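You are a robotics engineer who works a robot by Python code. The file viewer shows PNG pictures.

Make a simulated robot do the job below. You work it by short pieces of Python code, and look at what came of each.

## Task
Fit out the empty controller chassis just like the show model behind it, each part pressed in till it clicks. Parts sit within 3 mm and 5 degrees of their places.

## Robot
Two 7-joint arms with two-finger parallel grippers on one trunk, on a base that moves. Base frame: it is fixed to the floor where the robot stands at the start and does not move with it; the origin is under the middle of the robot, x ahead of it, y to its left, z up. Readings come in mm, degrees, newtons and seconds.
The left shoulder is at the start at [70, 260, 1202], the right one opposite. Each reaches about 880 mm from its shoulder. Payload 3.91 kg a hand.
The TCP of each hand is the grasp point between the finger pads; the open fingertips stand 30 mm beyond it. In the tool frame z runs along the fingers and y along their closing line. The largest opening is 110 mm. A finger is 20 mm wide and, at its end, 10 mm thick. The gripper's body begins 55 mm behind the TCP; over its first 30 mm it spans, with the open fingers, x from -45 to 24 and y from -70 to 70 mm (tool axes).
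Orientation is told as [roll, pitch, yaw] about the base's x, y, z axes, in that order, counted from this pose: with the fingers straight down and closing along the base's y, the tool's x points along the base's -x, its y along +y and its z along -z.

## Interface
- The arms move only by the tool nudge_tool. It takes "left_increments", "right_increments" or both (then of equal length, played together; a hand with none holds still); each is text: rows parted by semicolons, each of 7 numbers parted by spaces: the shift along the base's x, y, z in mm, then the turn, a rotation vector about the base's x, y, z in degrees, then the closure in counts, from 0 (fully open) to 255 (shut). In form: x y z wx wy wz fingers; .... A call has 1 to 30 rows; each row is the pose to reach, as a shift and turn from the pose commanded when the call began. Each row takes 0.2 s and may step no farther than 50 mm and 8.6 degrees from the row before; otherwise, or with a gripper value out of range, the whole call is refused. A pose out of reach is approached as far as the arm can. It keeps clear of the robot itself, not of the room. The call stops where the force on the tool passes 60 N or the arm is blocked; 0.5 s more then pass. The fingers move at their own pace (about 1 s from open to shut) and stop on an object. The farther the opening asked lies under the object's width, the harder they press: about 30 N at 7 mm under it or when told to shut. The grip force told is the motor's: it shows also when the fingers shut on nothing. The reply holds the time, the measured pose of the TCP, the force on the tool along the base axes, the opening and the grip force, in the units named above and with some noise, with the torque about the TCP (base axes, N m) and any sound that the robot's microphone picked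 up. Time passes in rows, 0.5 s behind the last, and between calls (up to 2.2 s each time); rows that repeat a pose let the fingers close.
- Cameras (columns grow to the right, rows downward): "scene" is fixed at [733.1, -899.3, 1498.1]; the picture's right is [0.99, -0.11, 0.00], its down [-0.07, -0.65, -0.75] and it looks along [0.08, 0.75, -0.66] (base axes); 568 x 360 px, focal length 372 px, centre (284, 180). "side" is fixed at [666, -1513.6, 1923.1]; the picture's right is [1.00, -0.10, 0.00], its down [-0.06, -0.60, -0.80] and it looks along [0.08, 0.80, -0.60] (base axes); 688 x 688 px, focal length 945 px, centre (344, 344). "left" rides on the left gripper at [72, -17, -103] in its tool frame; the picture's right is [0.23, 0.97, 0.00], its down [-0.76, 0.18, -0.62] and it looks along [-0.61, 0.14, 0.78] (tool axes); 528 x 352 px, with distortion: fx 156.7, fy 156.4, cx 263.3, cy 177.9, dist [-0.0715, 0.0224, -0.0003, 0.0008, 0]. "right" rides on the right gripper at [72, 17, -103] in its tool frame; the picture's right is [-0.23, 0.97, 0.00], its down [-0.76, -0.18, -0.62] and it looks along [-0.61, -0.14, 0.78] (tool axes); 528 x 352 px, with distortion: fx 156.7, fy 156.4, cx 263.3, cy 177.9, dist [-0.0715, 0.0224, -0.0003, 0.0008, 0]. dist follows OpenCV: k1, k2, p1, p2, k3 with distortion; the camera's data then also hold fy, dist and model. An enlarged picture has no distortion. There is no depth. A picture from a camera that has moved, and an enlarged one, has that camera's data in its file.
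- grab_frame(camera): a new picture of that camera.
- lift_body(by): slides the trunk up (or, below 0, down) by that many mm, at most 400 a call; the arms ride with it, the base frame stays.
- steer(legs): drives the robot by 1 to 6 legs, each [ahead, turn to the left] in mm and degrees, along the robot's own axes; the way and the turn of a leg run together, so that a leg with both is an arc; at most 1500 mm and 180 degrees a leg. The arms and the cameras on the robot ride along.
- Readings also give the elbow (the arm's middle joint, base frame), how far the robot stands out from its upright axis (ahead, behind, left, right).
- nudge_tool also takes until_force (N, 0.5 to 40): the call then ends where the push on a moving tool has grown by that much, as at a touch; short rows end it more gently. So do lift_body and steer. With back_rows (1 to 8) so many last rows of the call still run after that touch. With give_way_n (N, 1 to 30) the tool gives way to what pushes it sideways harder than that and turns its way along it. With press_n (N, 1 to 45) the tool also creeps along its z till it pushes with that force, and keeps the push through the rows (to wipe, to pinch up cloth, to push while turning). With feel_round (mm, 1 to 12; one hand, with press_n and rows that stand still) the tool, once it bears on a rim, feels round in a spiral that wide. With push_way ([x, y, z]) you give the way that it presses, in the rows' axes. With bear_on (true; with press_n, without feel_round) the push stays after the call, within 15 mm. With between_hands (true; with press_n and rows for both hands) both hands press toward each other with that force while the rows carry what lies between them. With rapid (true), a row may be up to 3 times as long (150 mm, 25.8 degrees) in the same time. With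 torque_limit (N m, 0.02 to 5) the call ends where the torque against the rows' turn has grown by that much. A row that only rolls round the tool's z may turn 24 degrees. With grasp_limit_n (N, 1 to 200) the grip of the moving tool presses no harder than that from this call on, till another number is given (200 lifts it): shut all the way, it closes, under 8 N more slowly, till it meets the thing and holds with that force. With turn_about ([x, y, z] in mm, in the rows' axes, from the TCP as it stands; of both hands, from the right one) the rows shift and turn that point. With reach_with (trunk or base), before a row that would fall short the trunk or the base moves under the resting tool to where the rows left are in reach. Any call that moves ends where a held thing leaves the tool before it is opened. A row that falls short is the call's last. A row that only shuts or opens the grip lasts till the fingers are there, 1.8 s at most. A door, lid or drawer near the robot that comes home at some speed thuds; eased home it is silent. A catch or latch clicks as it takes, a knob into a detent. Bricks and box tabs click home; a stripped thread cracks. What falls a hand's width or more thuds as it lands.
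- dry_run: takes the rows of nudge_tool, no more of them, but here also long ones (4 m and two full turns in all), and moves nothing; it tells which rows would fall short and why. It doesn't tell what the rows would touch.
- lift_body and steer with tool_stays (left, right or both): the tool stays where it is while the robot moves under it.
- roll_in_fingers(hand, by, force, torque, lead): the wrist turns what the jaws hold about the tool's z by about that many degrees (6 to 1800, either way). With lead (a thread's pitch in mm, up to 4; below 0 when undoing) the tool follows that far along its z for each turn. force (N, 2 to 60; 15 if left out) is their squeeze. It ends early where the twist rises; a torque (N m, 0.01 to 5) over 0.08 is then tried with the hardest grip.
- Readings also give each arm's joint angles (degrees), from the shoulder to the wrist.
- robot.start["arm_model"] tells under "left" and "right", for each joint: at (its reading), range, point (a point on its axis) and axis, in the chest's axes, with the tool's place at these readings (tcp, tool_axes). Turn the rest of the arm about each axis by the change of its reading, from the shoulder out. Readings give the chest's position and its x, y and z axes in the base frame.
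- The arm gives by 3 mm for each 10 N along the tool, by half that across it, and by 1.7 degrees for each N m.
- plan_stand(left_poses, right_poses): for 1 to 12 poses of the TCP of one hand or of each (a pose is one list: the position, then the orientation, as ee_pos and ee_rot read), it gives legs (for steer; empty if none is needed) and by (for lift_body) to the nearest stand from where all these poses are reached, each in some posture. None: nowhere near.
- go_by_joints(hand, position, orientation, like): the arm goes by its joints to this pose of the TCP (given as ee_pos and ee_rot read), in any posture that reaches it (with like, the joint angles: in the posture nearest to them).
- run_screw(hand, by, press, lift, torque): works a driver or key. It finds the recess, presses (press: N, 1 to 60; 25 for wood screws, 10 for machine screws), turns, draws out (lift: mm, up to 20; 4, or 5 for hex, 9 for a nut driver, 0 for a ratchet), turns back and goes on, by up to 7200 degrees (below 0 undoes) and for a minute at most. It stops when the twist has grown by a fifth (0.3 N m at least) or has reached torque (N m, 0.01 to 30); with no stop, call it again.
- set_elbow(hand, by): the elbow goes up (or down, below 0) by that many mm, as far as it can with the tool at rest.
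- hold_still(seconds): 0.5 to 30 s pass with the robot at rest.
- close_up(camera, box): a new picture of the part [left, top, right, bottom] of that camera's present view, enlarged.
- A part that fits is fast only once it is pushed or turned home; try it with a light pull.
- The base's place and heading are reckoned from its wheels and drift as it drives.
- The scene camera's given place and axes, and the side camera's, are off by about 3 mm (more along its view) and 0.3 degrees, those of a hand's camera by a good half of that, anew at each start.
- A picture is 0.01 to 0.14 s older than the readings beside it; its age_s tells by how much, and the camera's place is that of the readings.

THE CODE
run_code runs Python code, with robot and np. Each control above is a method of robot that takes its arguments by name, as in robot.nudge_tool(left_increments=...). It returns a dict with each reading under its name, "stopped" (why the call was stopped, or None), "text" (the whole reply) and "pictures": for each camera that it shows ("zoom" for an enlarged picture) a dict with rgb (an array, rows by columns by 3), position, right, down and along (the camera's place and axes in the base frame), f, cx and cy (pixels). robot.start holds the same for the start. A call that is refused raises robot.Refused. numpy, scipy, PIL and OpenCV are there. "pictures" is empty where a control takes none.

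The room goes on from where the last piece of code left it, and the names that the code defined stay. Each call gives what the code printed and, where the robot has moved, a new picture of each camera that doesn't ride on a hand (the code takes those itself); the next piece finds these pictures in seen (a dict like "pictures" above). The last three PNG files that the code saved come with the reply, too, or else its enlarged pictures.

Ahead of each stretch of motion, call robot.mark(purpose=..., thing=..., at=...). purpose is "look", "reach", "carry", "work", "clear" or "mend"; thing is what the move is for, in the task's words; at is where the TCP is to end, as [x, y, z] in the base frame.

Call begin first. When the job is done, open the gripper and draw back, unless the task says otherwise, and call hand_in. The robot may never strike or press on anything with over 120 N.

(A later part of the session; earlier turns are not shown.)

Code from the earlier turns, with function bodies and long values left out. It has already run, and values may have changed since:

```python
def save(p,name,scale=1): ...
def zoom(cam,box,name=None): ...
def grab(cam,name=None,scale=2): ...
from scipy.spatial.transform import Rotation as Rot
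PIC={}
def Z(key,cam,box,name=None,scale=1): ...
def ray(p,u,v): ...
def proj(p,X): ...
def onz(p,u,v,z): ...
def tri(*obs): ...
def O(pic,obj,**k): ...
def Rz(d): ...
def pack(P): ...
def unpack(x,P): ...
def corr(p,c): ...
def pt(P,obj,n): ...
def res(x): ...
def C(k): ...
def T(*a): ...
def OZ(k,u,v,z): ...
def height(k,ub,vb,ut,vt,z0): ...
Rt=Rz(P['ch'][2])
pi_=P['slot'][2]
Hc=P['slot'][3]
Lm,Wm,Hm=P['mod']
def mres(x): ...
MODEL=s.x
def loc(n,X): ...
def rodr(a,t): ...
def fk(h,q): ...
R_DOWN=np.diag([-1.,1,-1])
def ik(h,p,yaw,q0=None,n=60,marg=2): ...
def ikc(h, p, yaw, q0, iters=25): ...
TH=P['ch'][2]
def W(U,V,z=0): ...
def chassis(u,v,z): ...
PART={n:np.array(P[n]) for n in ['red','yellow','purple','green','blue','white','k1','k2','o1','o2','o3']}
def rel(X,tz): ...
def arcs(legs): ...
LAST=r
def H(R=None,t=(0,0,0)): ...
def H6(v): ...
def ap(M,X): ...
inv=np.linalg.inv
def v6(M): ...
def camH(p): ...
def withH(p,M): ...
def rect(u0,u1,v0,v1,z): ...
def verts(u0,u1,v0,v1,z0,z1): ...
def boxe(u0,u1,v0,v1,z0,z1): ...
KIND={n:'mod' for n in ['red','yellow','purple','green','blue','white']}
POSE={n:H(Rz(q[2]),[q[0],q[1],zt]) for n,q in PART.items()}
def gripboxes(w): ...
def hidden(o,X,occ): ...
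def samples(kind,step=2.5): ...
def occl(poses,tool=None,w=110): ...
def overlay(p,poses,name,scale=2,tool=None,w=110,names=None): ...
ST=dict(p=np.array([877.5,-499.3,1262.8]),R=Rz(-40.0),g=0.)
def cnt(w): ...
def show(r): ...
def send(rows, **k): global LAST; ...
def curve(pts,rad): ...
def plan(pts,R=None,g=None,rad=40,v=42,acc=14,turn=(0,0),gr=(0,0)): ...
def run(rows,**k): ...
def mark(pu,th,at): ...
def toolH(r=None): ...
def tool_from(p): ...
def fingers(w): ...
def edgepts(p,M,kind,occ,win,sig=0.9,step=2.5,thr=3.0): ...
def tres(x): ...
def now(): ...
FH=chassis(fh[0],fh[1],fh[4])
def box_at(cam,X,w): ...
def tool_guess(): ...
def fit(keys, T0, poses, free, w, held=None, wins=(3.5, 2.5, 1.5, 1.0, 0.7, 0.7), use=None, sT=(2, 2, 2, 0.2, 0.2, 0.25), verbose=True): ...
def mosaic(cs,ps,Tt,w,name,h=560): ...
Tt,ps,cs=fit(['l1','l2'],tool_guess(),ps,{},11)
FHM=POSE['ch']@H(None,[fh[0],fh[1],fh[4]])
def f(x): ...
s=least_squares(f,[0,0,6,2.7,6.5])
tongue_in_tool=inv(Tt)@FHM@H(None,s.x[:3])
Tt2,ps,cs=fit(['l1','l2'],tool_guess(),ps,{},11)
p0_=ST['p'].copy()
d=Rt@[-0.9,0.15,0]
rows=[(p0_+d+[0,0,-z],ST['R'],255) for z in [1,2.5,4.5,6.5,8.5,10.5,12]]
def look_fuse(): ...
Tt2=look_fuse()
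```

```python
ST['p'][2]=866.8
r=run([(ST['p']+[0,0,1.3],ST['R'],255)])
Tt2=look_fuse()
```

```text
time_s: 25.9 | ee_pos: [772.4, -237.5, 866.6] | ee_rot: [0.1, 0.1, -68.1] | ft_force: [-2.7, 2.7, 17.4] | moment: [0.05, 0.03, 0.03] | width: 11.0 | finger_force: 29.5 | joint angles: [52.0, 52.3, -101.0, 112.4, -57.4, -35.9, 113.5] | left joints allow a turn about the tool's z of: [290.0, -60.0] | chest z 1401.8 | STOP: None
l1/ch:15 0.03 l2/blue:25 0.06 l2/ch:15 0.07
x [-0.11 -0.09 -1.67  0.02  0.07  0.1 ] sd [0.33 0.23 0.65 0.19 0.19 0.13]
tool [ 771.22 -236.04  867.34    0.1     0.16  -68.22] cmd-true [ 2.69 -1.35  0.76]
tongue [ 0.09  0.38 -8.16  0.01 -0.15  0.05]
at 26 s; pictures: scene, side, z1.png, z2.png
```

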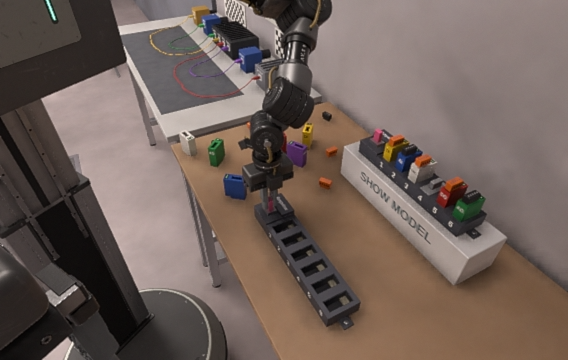

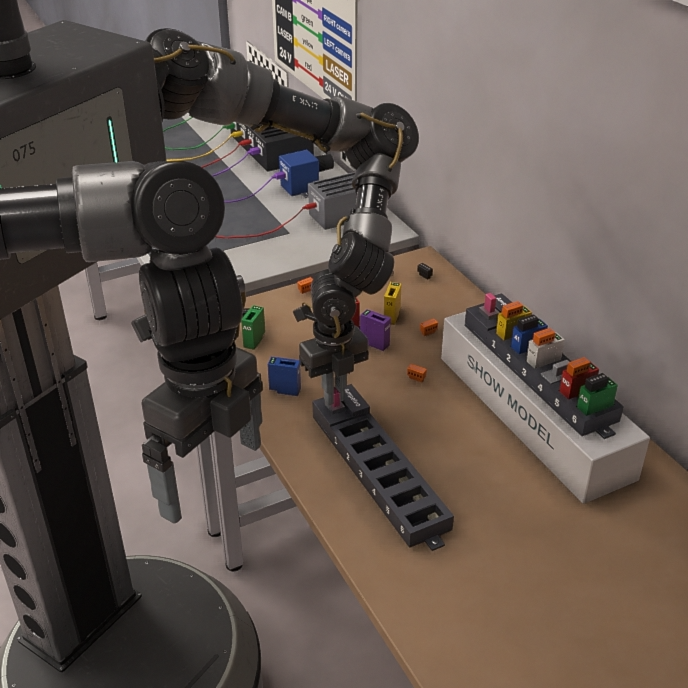

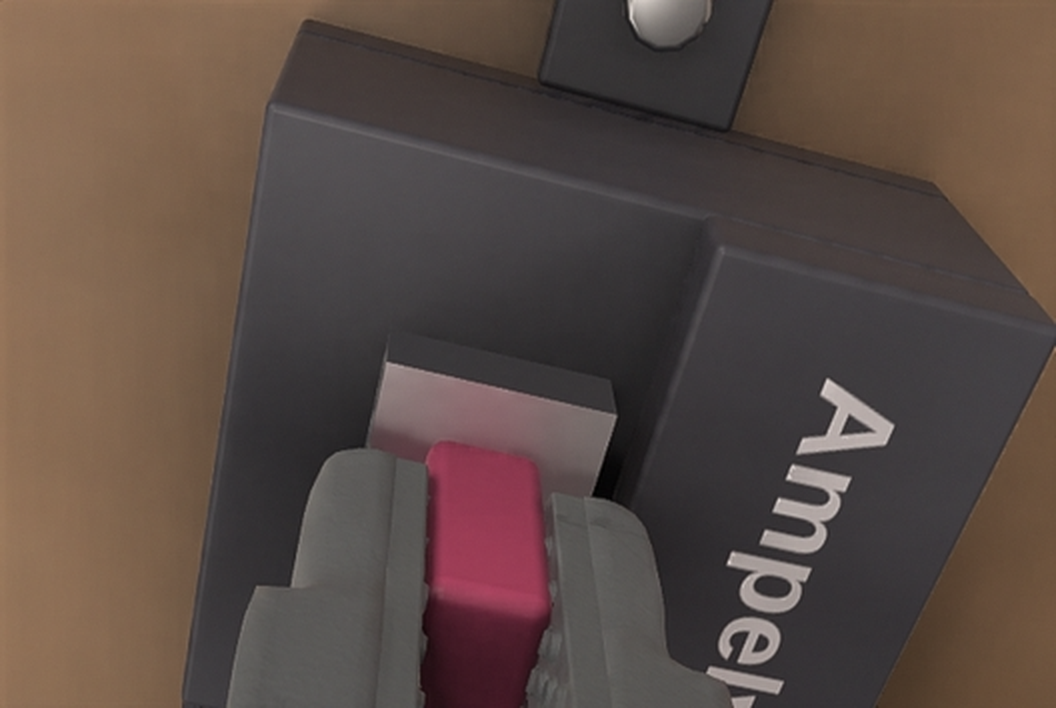

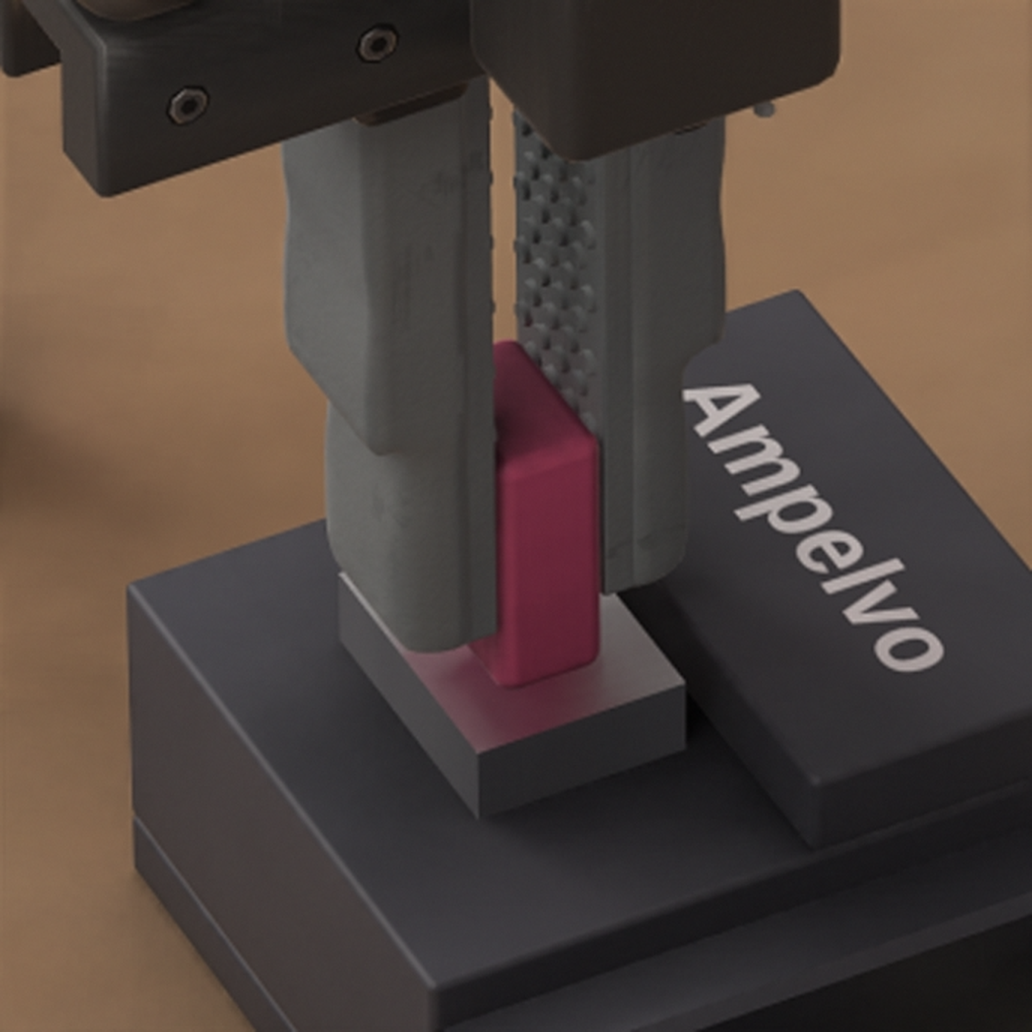

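```python
ST['p'][2]=866.7-5.2
r=run([(ST['p']+[0,0,z],ST['R'],255) for z in (3,5.2,6.2)])
Tt2=look_fuse()
```

```text
time_s: 26.8 | ee_pos: [772.5, -237.4, 866.7] | ee_rot: [0.0, 0.0, -68.1] | ft_force: [-1.2, 0.8, -0.3] | moment: [0.02, 0.06, 0.0] | width: 11.0 | finger_force: 29.9 | joint angles: [52.0, 52.3, -100.9, 112.7, -57.5, -36.1, 113.7] | left joints allow a turn about the tool's z of: [290.0, -60.0] | chest z 1401.0 | STOP: None
l1/ch:15 0.02 l2/blue:25 0.06 l2/ch:16 0.07
x [-0.08 -0.13 -1.82  0.02  0.08  0.11] sd [0.34 0.23 0.66 0.19 0.19 0.13]
tool [ 771.25 -235.91  867.59   -0.01    0.11  -68.22] cmd-true [ 2.66 -1.47  0.11]
tongue [ 0.08  0.44 -7.91 -0.04 -0.04  0.05]
at 27 s; pictures: scene, side, z1.png, z2.png
```

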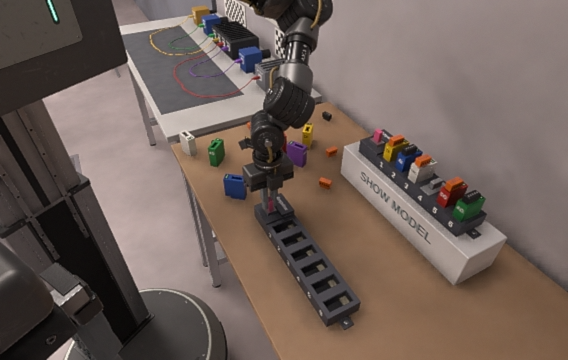

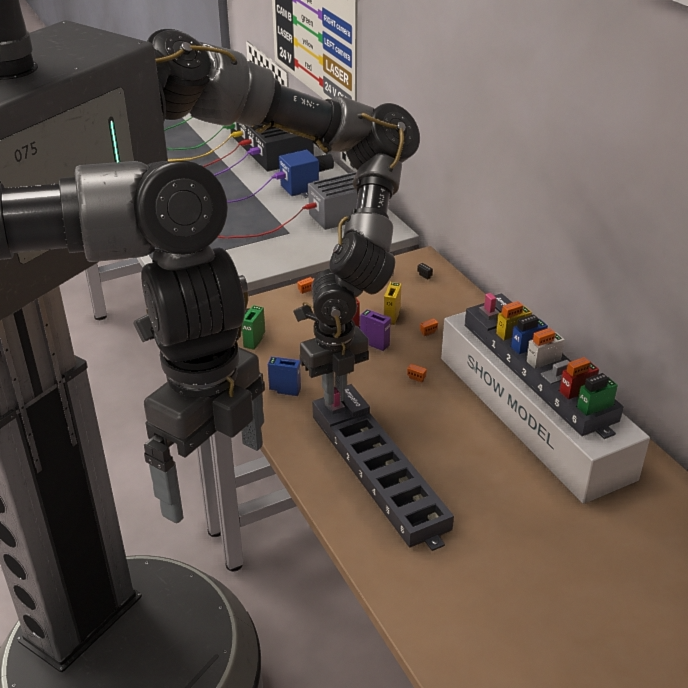

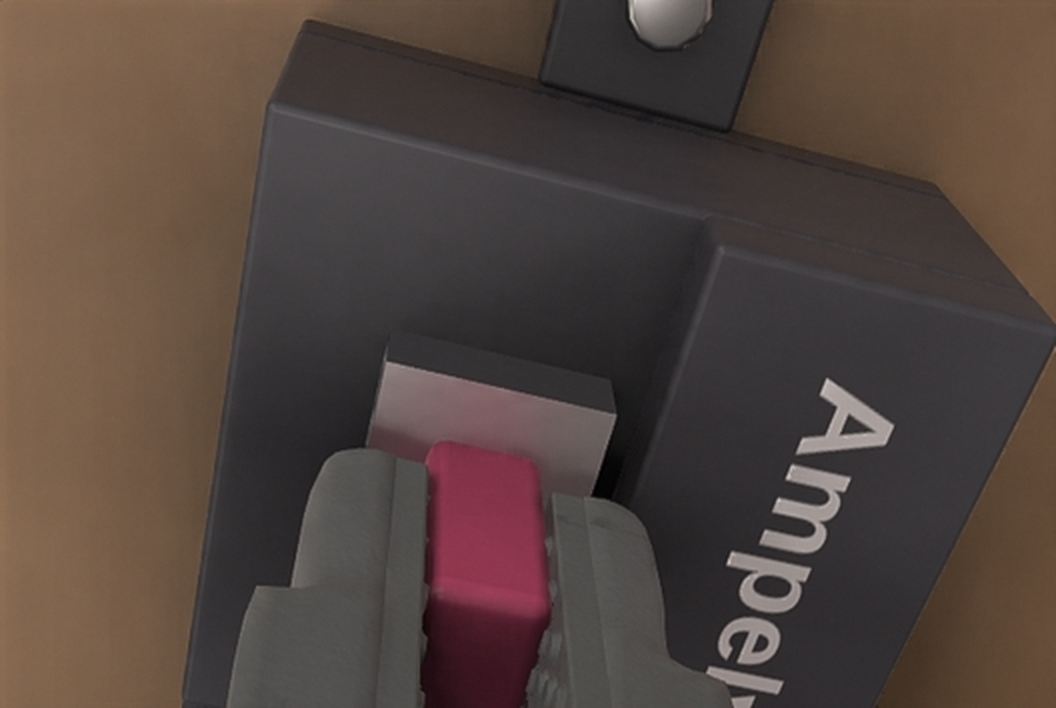

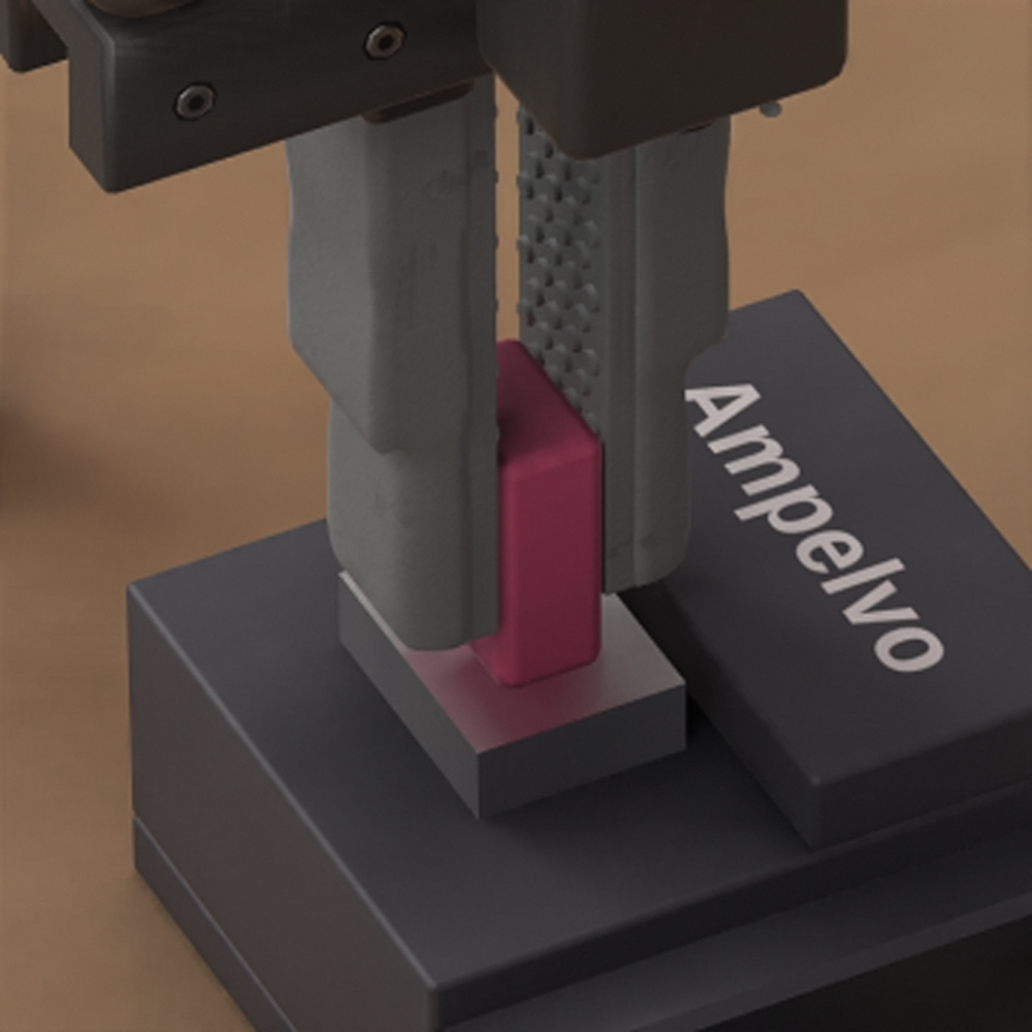

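```python
ST['p'][2]=866.9
r=run([(ST['p']+[0,0,1.6],ST['R'],255)])
if r['left_ft_force'][2]<-2:
    POSE['fuse']=FHM@H(Rz(-90),[0,0,-11.3])
    OFF=np.array([2.5,-1.6,-0.4])
    def release(name,w):
        mark('clear',name,ST['p']+[0,0,40]); return run([(ST['p'].copy(),ST['R'],cnt(w))])
    release('pink fuse',27)
    g=POSE['yellow'][:3,3]+[0,0,65]; h=g+OFF+[0,0,44]
    mark('reach','yellow DI module',g)
    r=run(plan([np.r_[ST['p'][:2],915],np.r_[h[:2]+[-8,-18],912],h],R=PART['yellow'][2]-90,g=cnt(76),rad=24,turn=(30,10),gr=(30,100)))
    Z('l1','left',[185,70,345,177],'z2.png',2); Z('s1','side',box_at('side',g,115))
    Tt,ps,cs=fit(['l1','s1'],tool_guess(),POSE,{'yellow':(.5,.5,.05,.02,.02,.5)},76)
    print('tool',v6(Tt@H(R_DOWN)),'cmd-true',ST['p']-Tt[:3,3],v6(ps['yellow'])); mosaic(cs,ps,Tt,76,'z1.png')
```

```text
time_s: 27.0 | ee_pos: [772.6, -237.4, 866.7] | ee_rot: [0.0, 0.1, -68.1] | ft_force: [-2.2, -0.7, -3.4] | moment: [-0.04, 0.08, 0.0] | width: 11.0 | finger_force: 30.0 | joint angles: [52.0, 52.3, -100.9, 112.8, -57.5, -36.0, 113.8] | left joints allow a turn about the tool's z of: [290.0, -60.0] | chest z 1402.4 | STOP: None
time_s: 28.0 | ee_pos: [772.8, -237.5, 866.7] | ee_rot: [0.0, 0.1, -68.1] | ft_force: [1.0, -0.5, 0.6] | mean force: [-0.53, -0.08, -0.11] | moment: [0.03, 0.02, 0.01] | width: 27.0 | finger_force: 0.1 | joint angles: [52.0, 52.3, -100.9, 112.7, -57.5, -36.0, 113.8] | left joints allow a turn about the tool's z of: [290.0, -60.0] | chest z 1402.5 | STOP: None
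time_s: 31.3 | ee_pos: [920.8, 83.9, 887.0] | ee_rot: [0.1, 0.3, -20.7] | ft_force: [0.7, -0.1, -0.1] | moment: [-0.01, -0.02, 0.0] | width: 75.8 | finger_force: 0.0 | joint angles: [38.7, 85.9, -97.8, 85.2, -31.2, 0.9, 109.5] | left joints allow a turn about the tool's z of: [280.0, -60.0] | chest z 1402.5 | STOP: None
l1/yellow:182 0.09 l1/purple:42 0.07 l1/o2:55 0.18 s1/red:115 0.16 s1/yellow:128 0.05 s1/purple:199 0.22 s1/k2:91 0.20 s1/o2:91 0.14
x [-0.68  0.32  0.08  0.01 -0.33  0.11 -0.66 -0.11  0.01 -0.    0.   -0.21] sd [0.15 0.26 0.21 0.11 0.08 0.11 0.19 0.06 0.05 0.02 0.02 0.12]
tool [919.77  85.51 885.65   0.08  -0.03 -20.76] cmd-true [ 3.4 -0.5  2. ] [920.54  85.95 779.06  -0.     0.    69.12]
at 31 s; pictures: scene, side, z2.png, z1.png
```

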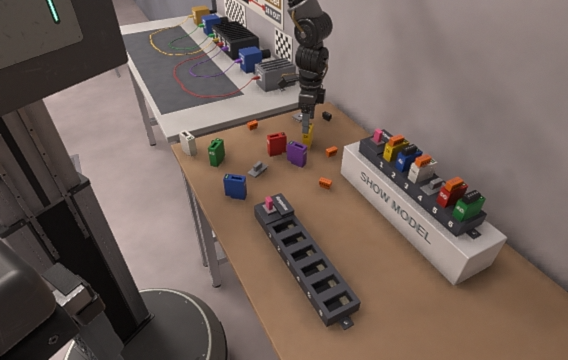

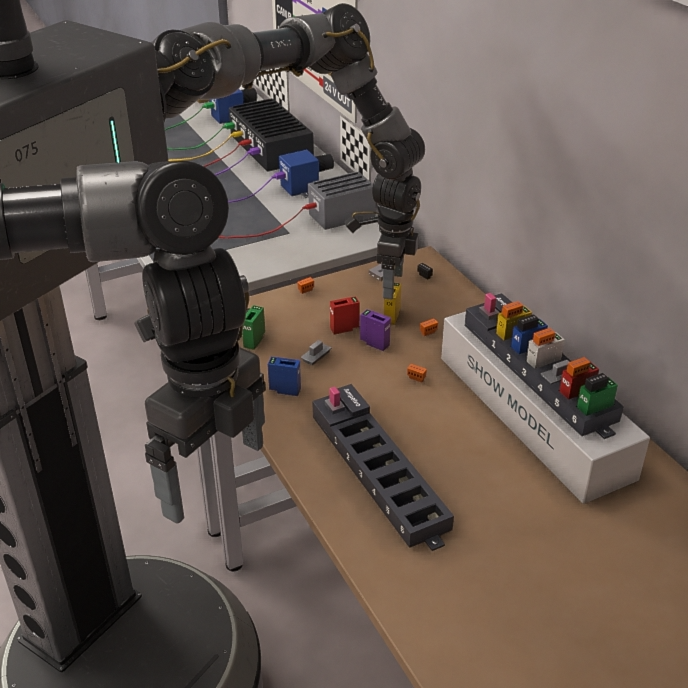

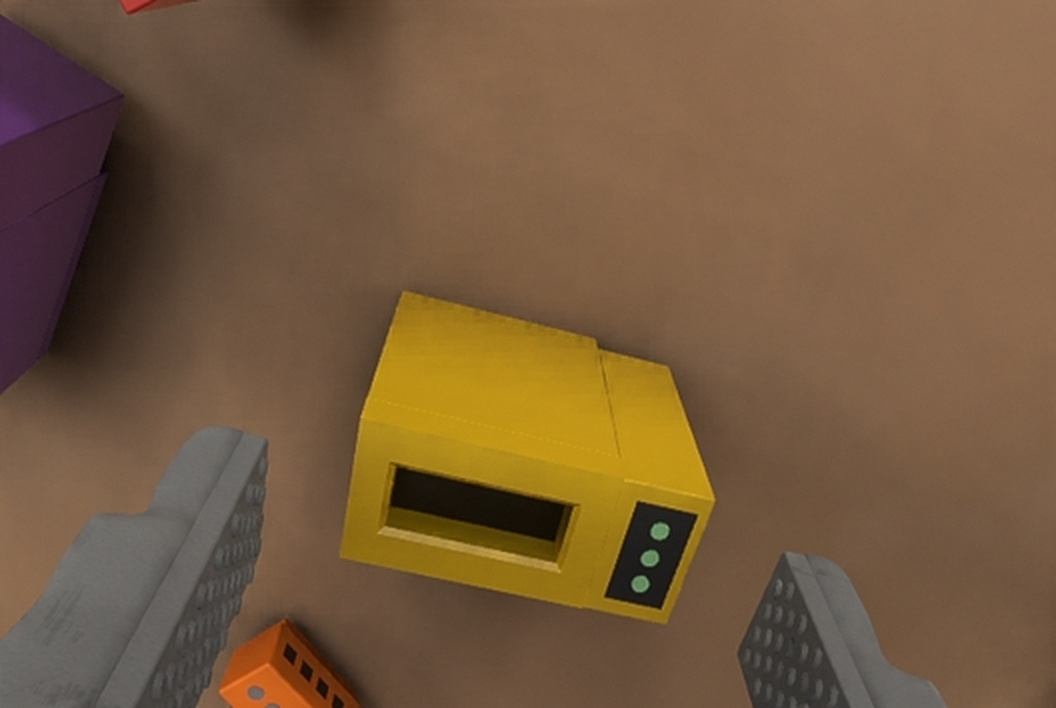

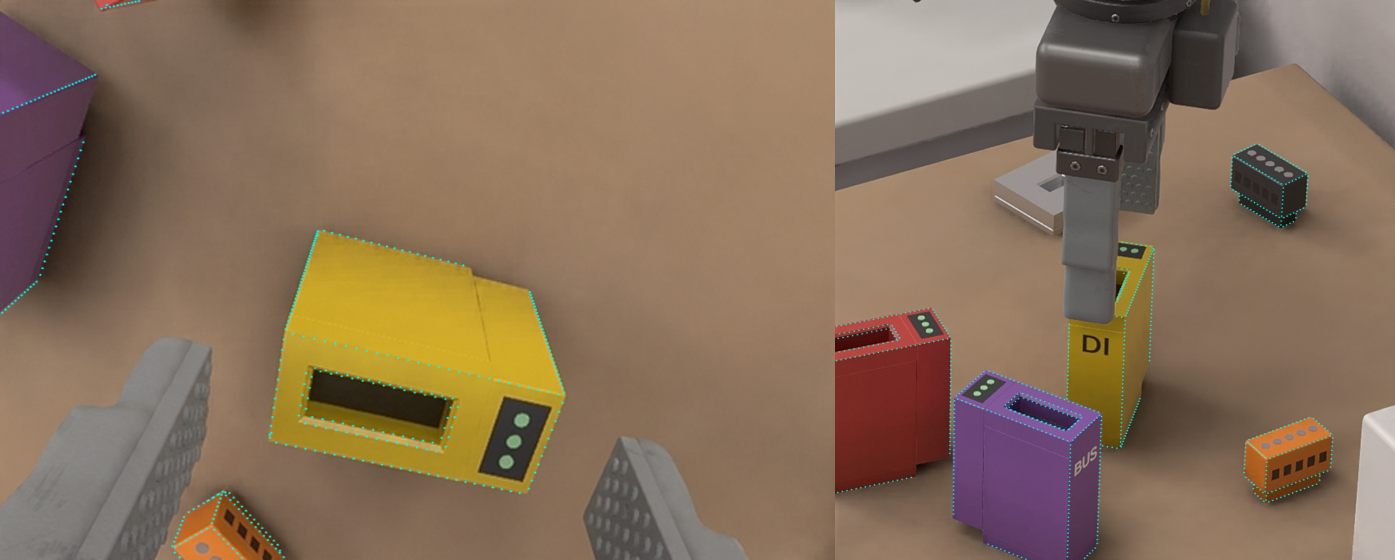

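```python
def yawof(M): return np.degrees(np.arctan2(M[1,0],M[0,0]))
def wrap(a,m=360): return (a+m/2)%m-m/2
def grasp(name,Tt,M,dz,wopen,dyaw=-90):
    global OFF,HELD
    POSE[name]=M
    OFF=ST['p']-Tt[:3,3]; g=M[:3,3]+[0,0,dz]+OFF
    dy=wrap(yawof(M)+dyaw-yawof(Tt@H(R_DOWN)),180); print('corr',g-ST['p'],dy)
    assert np.linalg.norm((g-ST['p'])[:2])<7 and abs(dy)<4
    rows=plan([np.r_[g[:2],(g[2]+ST['p'][2])/2],g],R=Rz(dy)@ST['R'],g=cnt(wopen),rad=10,v=16,acc=8)
    r=run(rows+[(g,rows[-1][1],255)])
    HELD=inv(H(Rz(dy)@Tt[:3,:3],g-OFF))@M
    return r
def look_held(name,target,w,sig=(1,1,1.2,.5,.5,.7),lbox=[170,60,360,187],**k):
    Z('l1','left',lbox); c=target[:3,3]+[0,0,40 if KIND[name]=='mod' else 15]; Z('s1','side',box_at('side',c,100)); Z('c1','scene',box_at('scene',c,95))
    T0=tool_guess(); Tt,ps,cs=fit(['l1','s1','c1'],T0,{**POSE,name:T0@HELD},{name:sig},w,held=name,**k)
    e=v6(inv(target)@ps[name]); print('tool',v6(Tt@H(R_DOWN)),'cmd-true',ST['p']-Tt[:3,3]); print('PART vs target',e)
    mosaic({k:cs[k] for k in ('l1','s1')},ps,Tt,w,'z1.png'); return Tt,ps[name],e
def slot(i,z): return POSE['ch']@H(None,[0,-(i-1)*pi_,z])
ZF=MODEL[4]-Hm
r=grasp('yellow',Tt,ps['yellow'],65,68)
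if 50<r['left_width']<58:
    TG=slot(1,ZF); h=slot(1,Hc)[:3,3]+[0,0,65+5]+[2.8,-1.2,1.0]
    mark('carry','yellow DI module',TG[:3,3]+[0,0,65])
    r=run(plan([np.r_[ST['p'][:2],935],np.r_[h[:2],930],h],R=TH-90,rad=36,turn=(60,30)))
    Tt,M,e=look_held('yellow',TG,55)
    save(PIC['l1'],'z2.png',2); save(PIC['s1'],'z3.png',1.5)
```

```text
corr [  0.77   0.44 -41.59] -0.12082409311460651
time_s: 33.6 | ee_pos: [923.2, 86.2, 846.1] | ee_rot: [0.1, -0.1, -20.6] | ft_force: [-0.4, -0.4, 0.3] | moment: [0.02, -0.01, -0.02] | width: 55.3 | finger_force: 30.2 | joint angles: [39.8, 79.8, -105.9, 78.0, -24.0, 3.1, 111.0] | left joints allow a turn about the tool's z of: [290.0, -60.0] | chest z 1400.2 | STOP: None
time_s: 37.2 | ee_pos: [806.9, -288.2, 882.1] | ee_rot: [0.0, 0.2, -68.3] | ft_force: [-0.3, 0.2, -0.8] | moment: [-0.04, 0.02, -0.03] | width: 55.3 | finger_force: 30.0 | joint angles: [56.0, 47.1, -96.7, 106.3, -64.3, -30.4, 115.2] | left joints allow a turn about the tool's z of: [300.0, -60.0] | chest z 1400.2 | STOP: None
l1/yellow:156 0.08 l1/fuse:34 0.33 l1/ch:129 0.14 s1/yellow:161 0.15 s1/fuse:6 0.42 s1/ch:411 0.24 c1/yellow:154 0.21 c1/blue:30 0.14 c1/ch:313 0.31
x [-0.6  -0.36  1.24  0.04 -0.24 -0.06 -0.51  0.84  0.69  0.01  0.38 -0.58] sd [0.11 0.11 0.24 0.11 0.11 0.08 0.11 0.15 0.17 0.12 0.12 0.16]
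tool [ 805.75 -287.2   879.75   -0.03   -0.1   -68.23] cmd-true [ 2.01 -1.69  2.89]
PART vs target [ 0.28  0.93 29.02 -0.06  0.49 -0.52]
at 37 s; pictures: scene, side, z1.png, z2.png, z3.png
```

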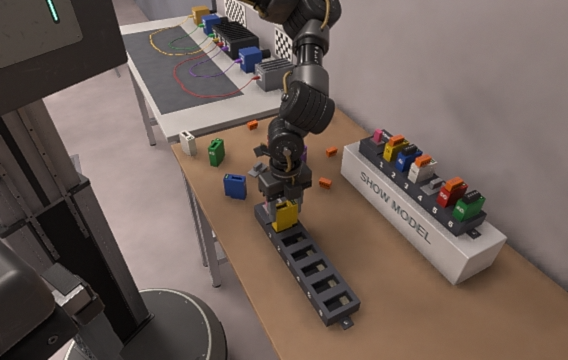

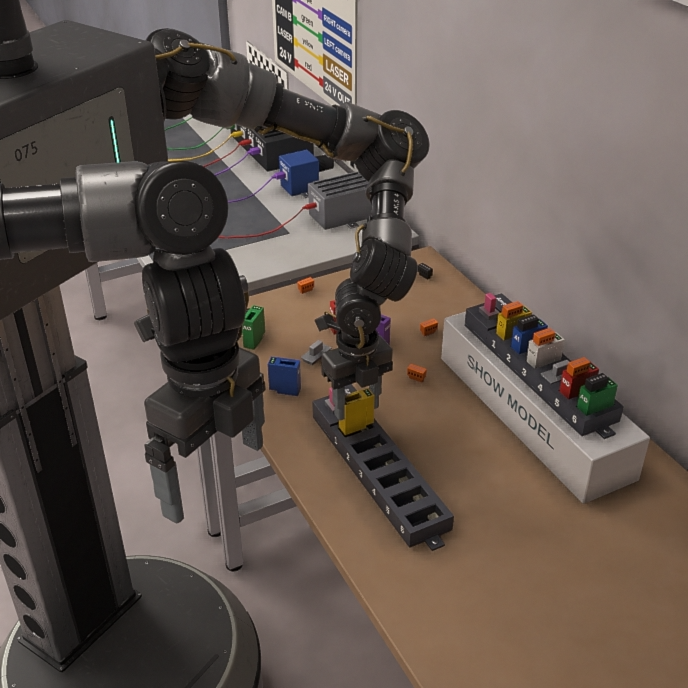

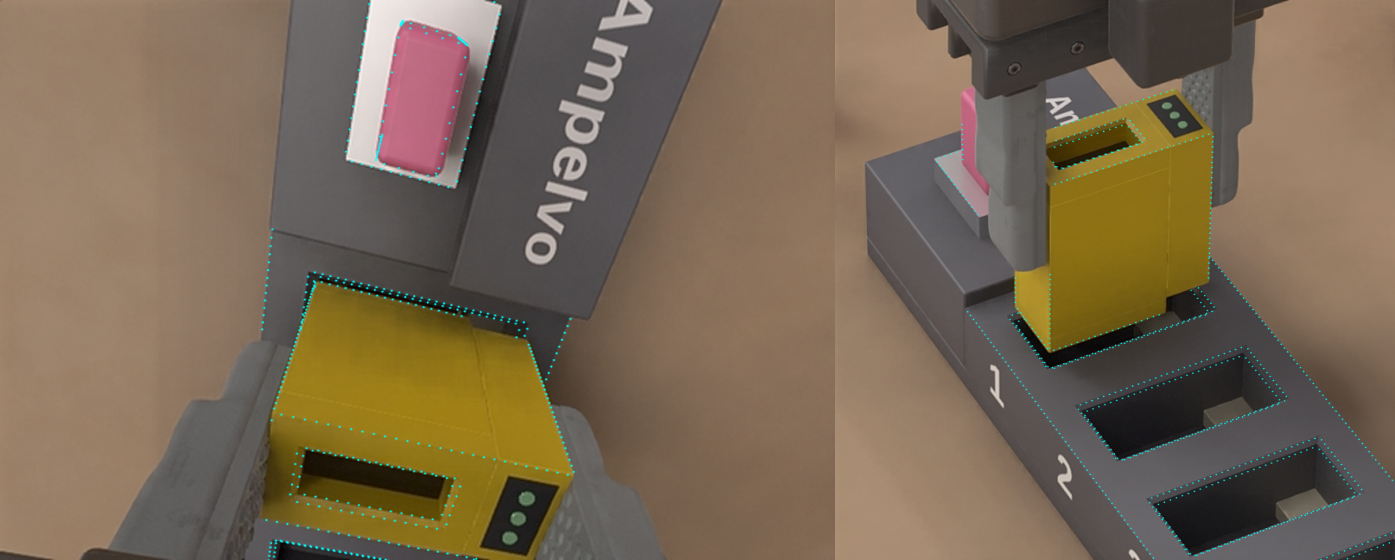

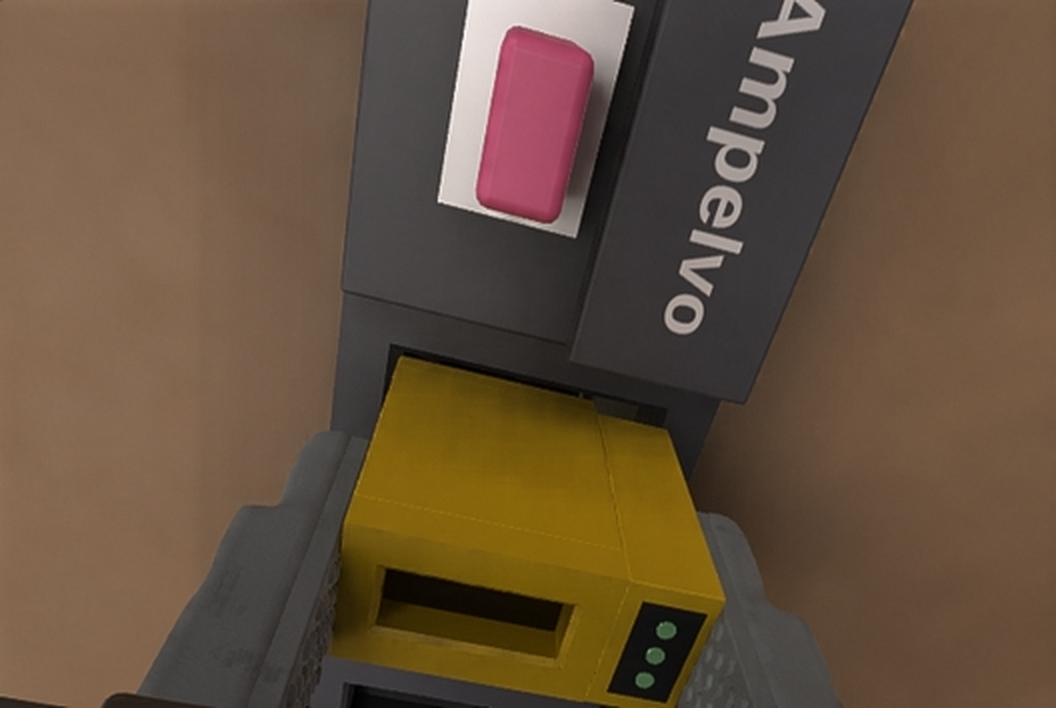

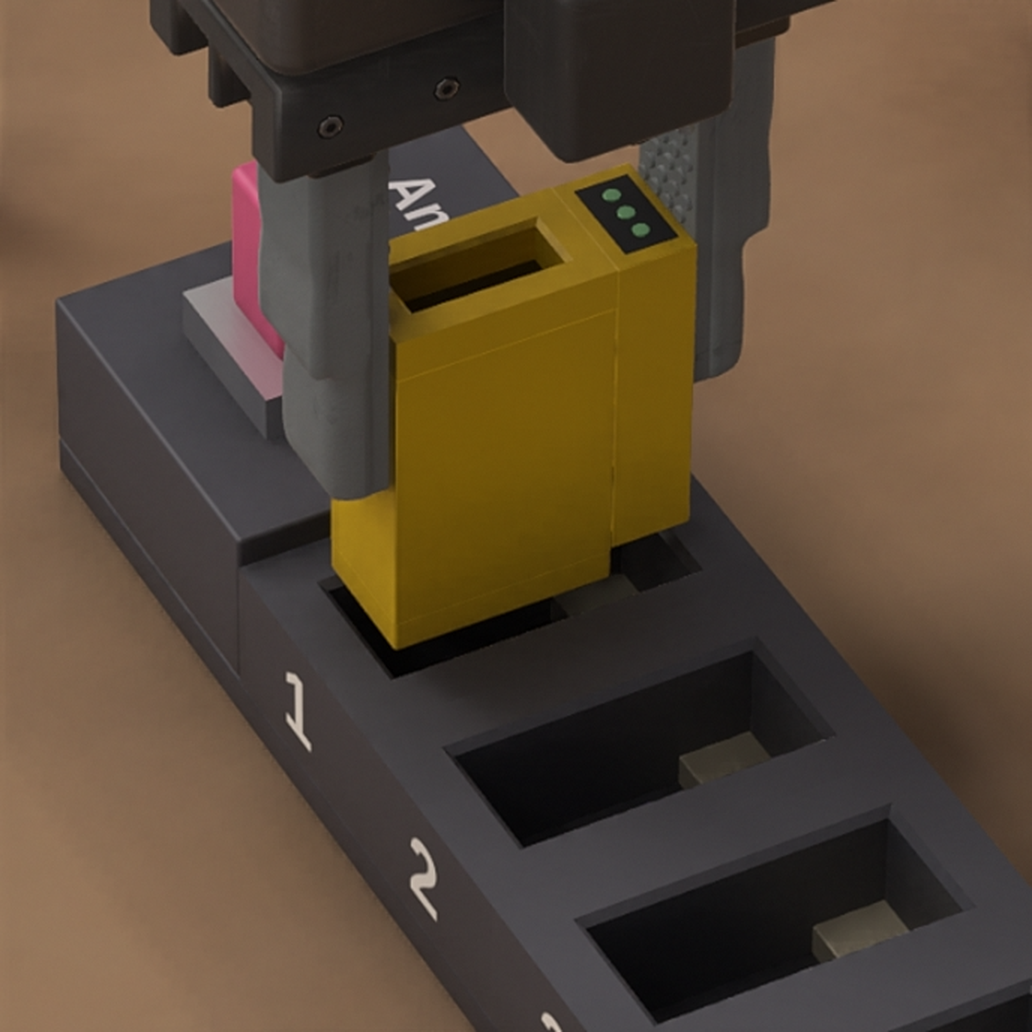

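```python
def insert(label,Tt,M,TG,depth,F=24,gain=.85,over=10):
    # depth: how far the part's foot goes below the mouth when home
    e=v6(inv(TG)@M); gap=e[2]-depth; print('gap',gap); assert np.abs(e[:2]).max()<4 and 1<gap<12 and np.abs(e[3:]).max()<3
    dR=Rot.from_rotvec(Rot.from_matrix(TG[:3,:3]@M[:3,:3].T).as_rotvec()*[.6,.6,.85]).as_matrix()
    arm=M[:3,3]-Tt[:3,3]; d=(TG[:3,3]-M[:3,3])*gain-(dR@arm-arm); d[2]=0
    zs=[max(gap-2,gap/2),gap,gap+2]; z=gap+2; end=e[2]
    while z<end+over-.5:
        z+=float(np.clip((end-5-z),2,5)); zs.append(z)
    mark('work',label,Tt[:3,3]+d-[0,0,end]); p0_=ST['p'].copy()
    r=run([(p0_+d-[0,0,z],dR@ST['R'],255) for z in zs],until_force=F)
    if r['stopped']: ST['p'][2]=r['left_ee_pos'][2]-.33*r['left_ft_force'][2]
    return r
HELD=inv(Tt)@M
r=insert('yellow DI module',Tt,M,TG,Hc-ZF)
Tt,M,e=look_held('yellow',TG,55); save(PIC['s1'],'z3.png',1.5)
```

```text
gap 3.8006170754756994
time_s: 40.9 | ee_pos: [806.1, -289.0, 852.8] | ee_rot: [0.1, 0.0, -67.9] | ft_force: [-1.7, 0.6, 2.8] | moment: [0.0, 0.17, 0.0] | width: 55.3 | finger_force: 29.8 | joint angles: [52.7, 45.7, -96.6, 101.2, -60.0, -31.1, 110.8] | left joints allow a turn about the tool's z of: [300.0, -60.0] | heard: snap | stopped in row 15 (left hand): the force on the tool changed by as much as was asked; the commanded pose now lies on the row's line, as far along as the tool got | chest z 1400.9 | STOP: stopped in row 15 (left hand): the force on the tool changed by as much as was asked; the commanded pose now lies on the row's line, as far along as the tool got
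l1/yellow:127 0.09 l1/fuse:41 0.25 l1/ch:108 0.11 s1/yellow:118 0.11 s1/ch:357 0.24 c1/yellow:104 0.17 c1/blue:30 0.14 c1/ch:267 0.28
x [-1.54 -0.01  1.61  0.01  0.05 -0.07  0.18  0.04 -0.05  0.14 -0.14 -0.1 ] sd [0.12 0.09 0.25 0.13 0.14 0.09 0.18 0.27 0.21 0.23 0.18 0.19]
tool [ 805.48 -288.37  851.08    0.1     0.08  -67.77] cmd-true [ 2.06 -1.49  0.8 ]
PART vs target [-0.08  0.17  0.3   0.26  0.22 -0.16]
at 41 s; pictures: scene, side, z1.png, z3.png
```

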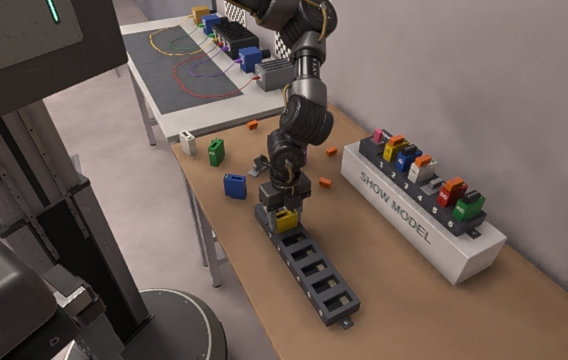

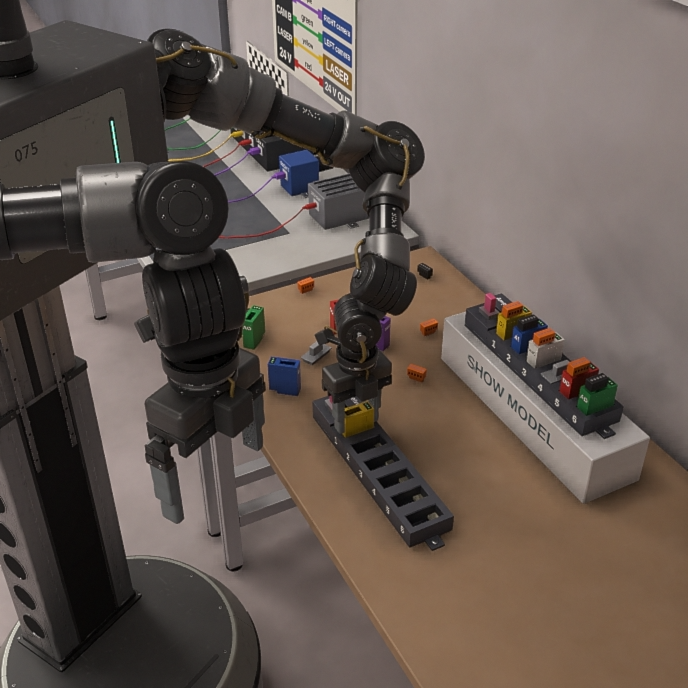

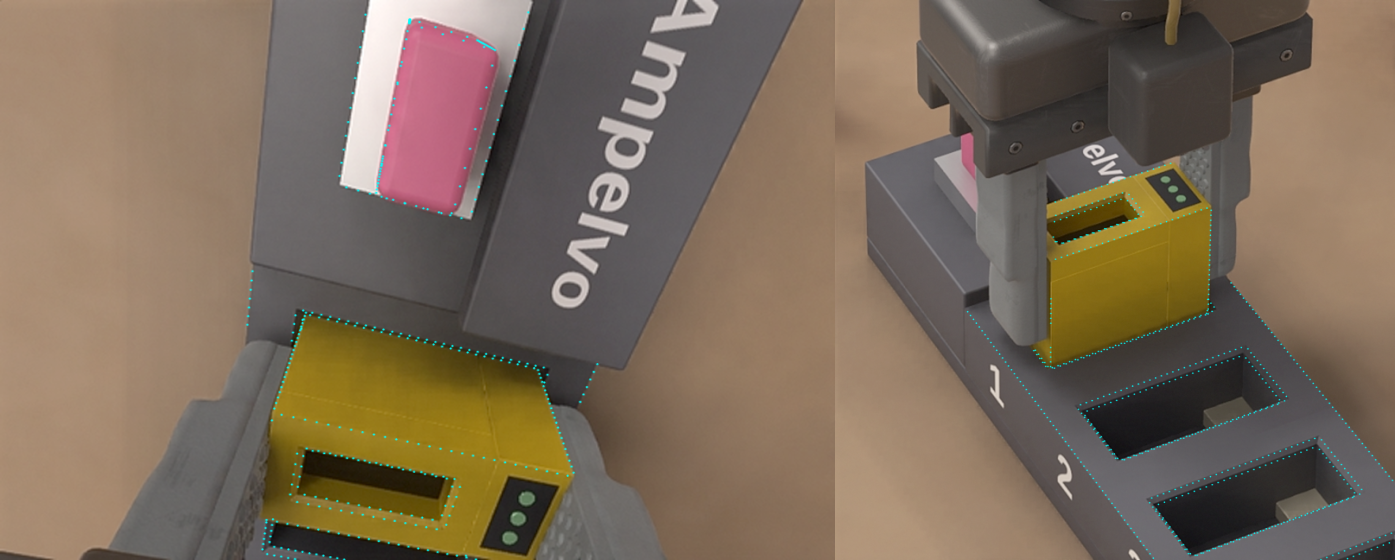

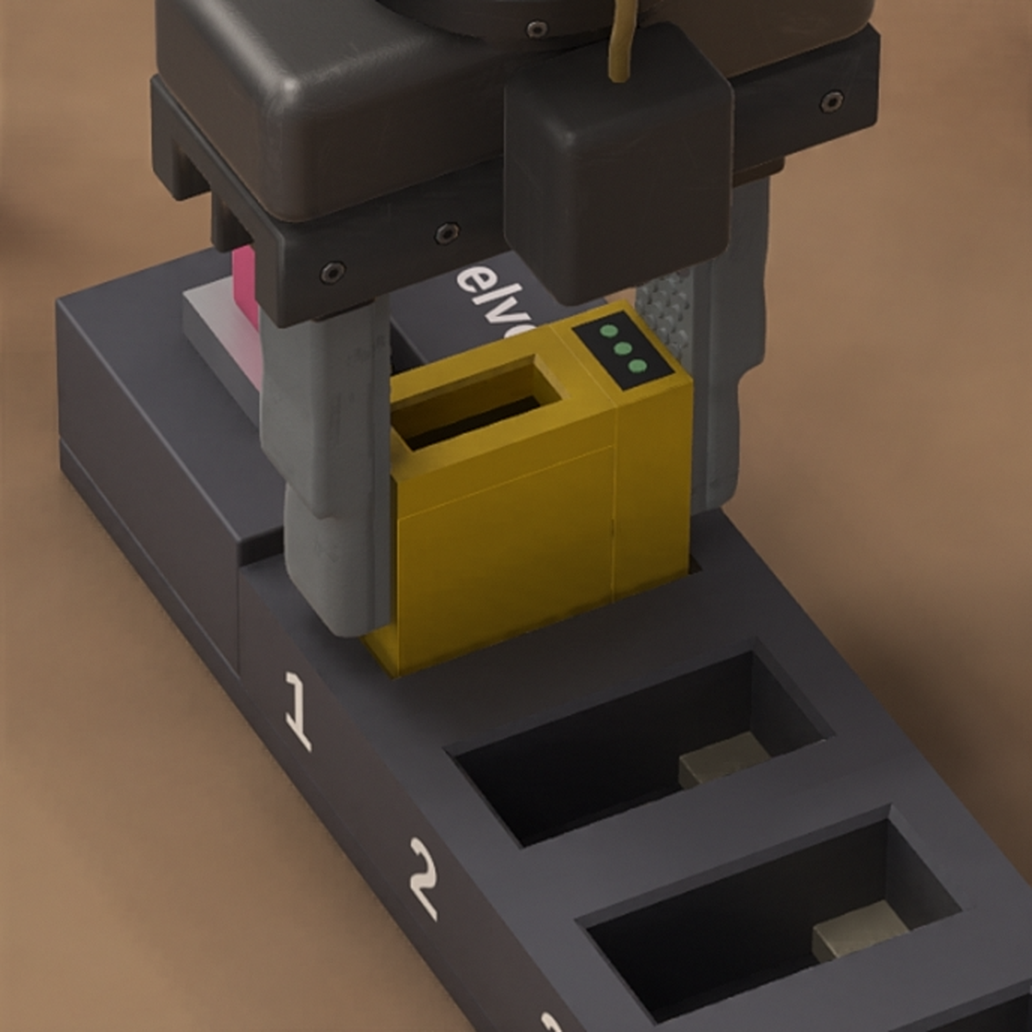

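```python
def pull(F=5):
    z0=LAST['left_ee_pos'][2]; dz=.35*(LAST['left_ft_force'][2]+F)+.2
    if dz>.4: r=run([(ST['p']+[0,0,dz],ST['R'],255)])
    ok=LAST['left_ft_force'][2]<-2.3 and LAST['left_ee_pos'][2]-z0<1; print('holds' if ok else 'PULL UNCLEAR'); return ok
def reach(name,label,yaw,dz,w,ztravel,above=44,rad=26):
    global OFF
    g=POSE[name][:3,3]+[0,0,dz]; h=g+[2.4,-1.4,1.2]+[0,0,above]
    rows=plan([np.r_[ST['p'][:2],ztravel],np.r_[h[:2],max(ztravel,h[2]+8)],h],R=yaw,g=cnt(w),rad=rad,turn=(min(45,ztravel-ST['p'][2]),5),gr=(min(45,ztravel-ST['p'][2]),60))
    mark('reach',label,g); r=run(rows)
    Z('l1','left',[175,60,355,180],'z2.png',2); Z('c1','scene',box_at('scene',g-[0,0,25],95)); keys=['l1','c1']
    if g[0]>670: Z('s1','side',box_at('side',g-[0,0,25],100)); keys.append('s1')
    Tt,ps,cs=fit(keys,tool_guess(),POSE,{name:(.5,.5,.05,.02,.02,.8)},w)
    print('tool',v6(Tt@H(R_DOWN)),'cmd-true',ST['p']-Tt[:3,3],'part',v6(ps[name])); mosaic({k:cs[k] for k in keys[:2]},ps,Tt,w,'z1.png'); return Tt,ps[name]
if pull():
    POSE['yellow']=M
    release('yellow DI module',72)
    Tt,M=reach('blue','blue AI module',PART['blue'][2]-270,65,74,912,rad=22)
```

```text
time_s: 41.4 | ee_pos: [806.0, -289.0, 852.8] | ee_rot: [0.1, 0.0, -67.9] | ft_force: [-2.0, -1.1, -4.4] | moment: [0.02, -0.03, -0.03] | width: 55.3 | finger_force: 29.4 | joint angles: [52.7, 45.7, -96.6, 101.6, -60.0, -31.5, 111.0] | left joints allow a turn about the tool's z of: [300.0, -60.0] | chest z 1401.0 | STOP: None
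holds
time_s: 43.0 | ee_pos: [805.7, -288.4, 852.9] | ee_rot: [0.2, -0.1, -67.9] | ft_force: [-0.1, -0.6, 0.0] | mean force: [0.84, -0.18, -0.47] | moment: [0.04, 0.0, 0.02] | width: 72.4 | finger_force: 0.0 | joint angles: [52.6, 45.7, -96.5, 101.5, -59.9, -31.6, 110.9] | left joints allow a turn about the tool's z of: [300.0, -60.0] | chest z 1402.3 | STOP: None
time_s: 45.5 | ee_pos: [689.9, -132.5, 888.0] | ee_rot: [0.1, 0.0, -107.7] | ft_force: [0.1, -0.3, 1.0] | moment: [0.0, -0.04, 0.0] | width: 72.4 | finger_force: 0.2 | joint angles: [37.8, 65.2, -101.2, 129.5, -47.3, -51.2, 67.8] | left joints allow a turn about the tool's z of: [240.0, -100.0] | chest z 1401.8 | STOP: None
l1/blue:184 0.06 c1/red:12 0.31 c1/yellow:26 0.46 c1/green:22 0.21 c1/blue:211 0.15 c1/fuse:66 0.34 c1/cover:59 0.25 c1/ch:33 0.17 s1/red:22 0.36 s1/green:35 0.16 s1/blue:217 0.18 s1/fuse:25 0.27 s1/cover:53 0.21 s1/ch:17 0.12
x [-1.18 -0.33 -0.06 -0.04  0.01 -0.17  0.16 -0.11  0.01  0.    0.    0.04] sd [0.23 0.16 0.31 0.14 0.12 0.19 0.05 0.09 0.05 0.02 0.02 0.16]
tool [ 687.77 -131.73  887.57    0.12    0.   -107.53] cmd-true [ 0.98 -2.13  1.68] part [ 686.23 -132.3   779.06    0.      0.    162.37]
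at 46 s; pictures: scene, side, z2.png, z1.png
```

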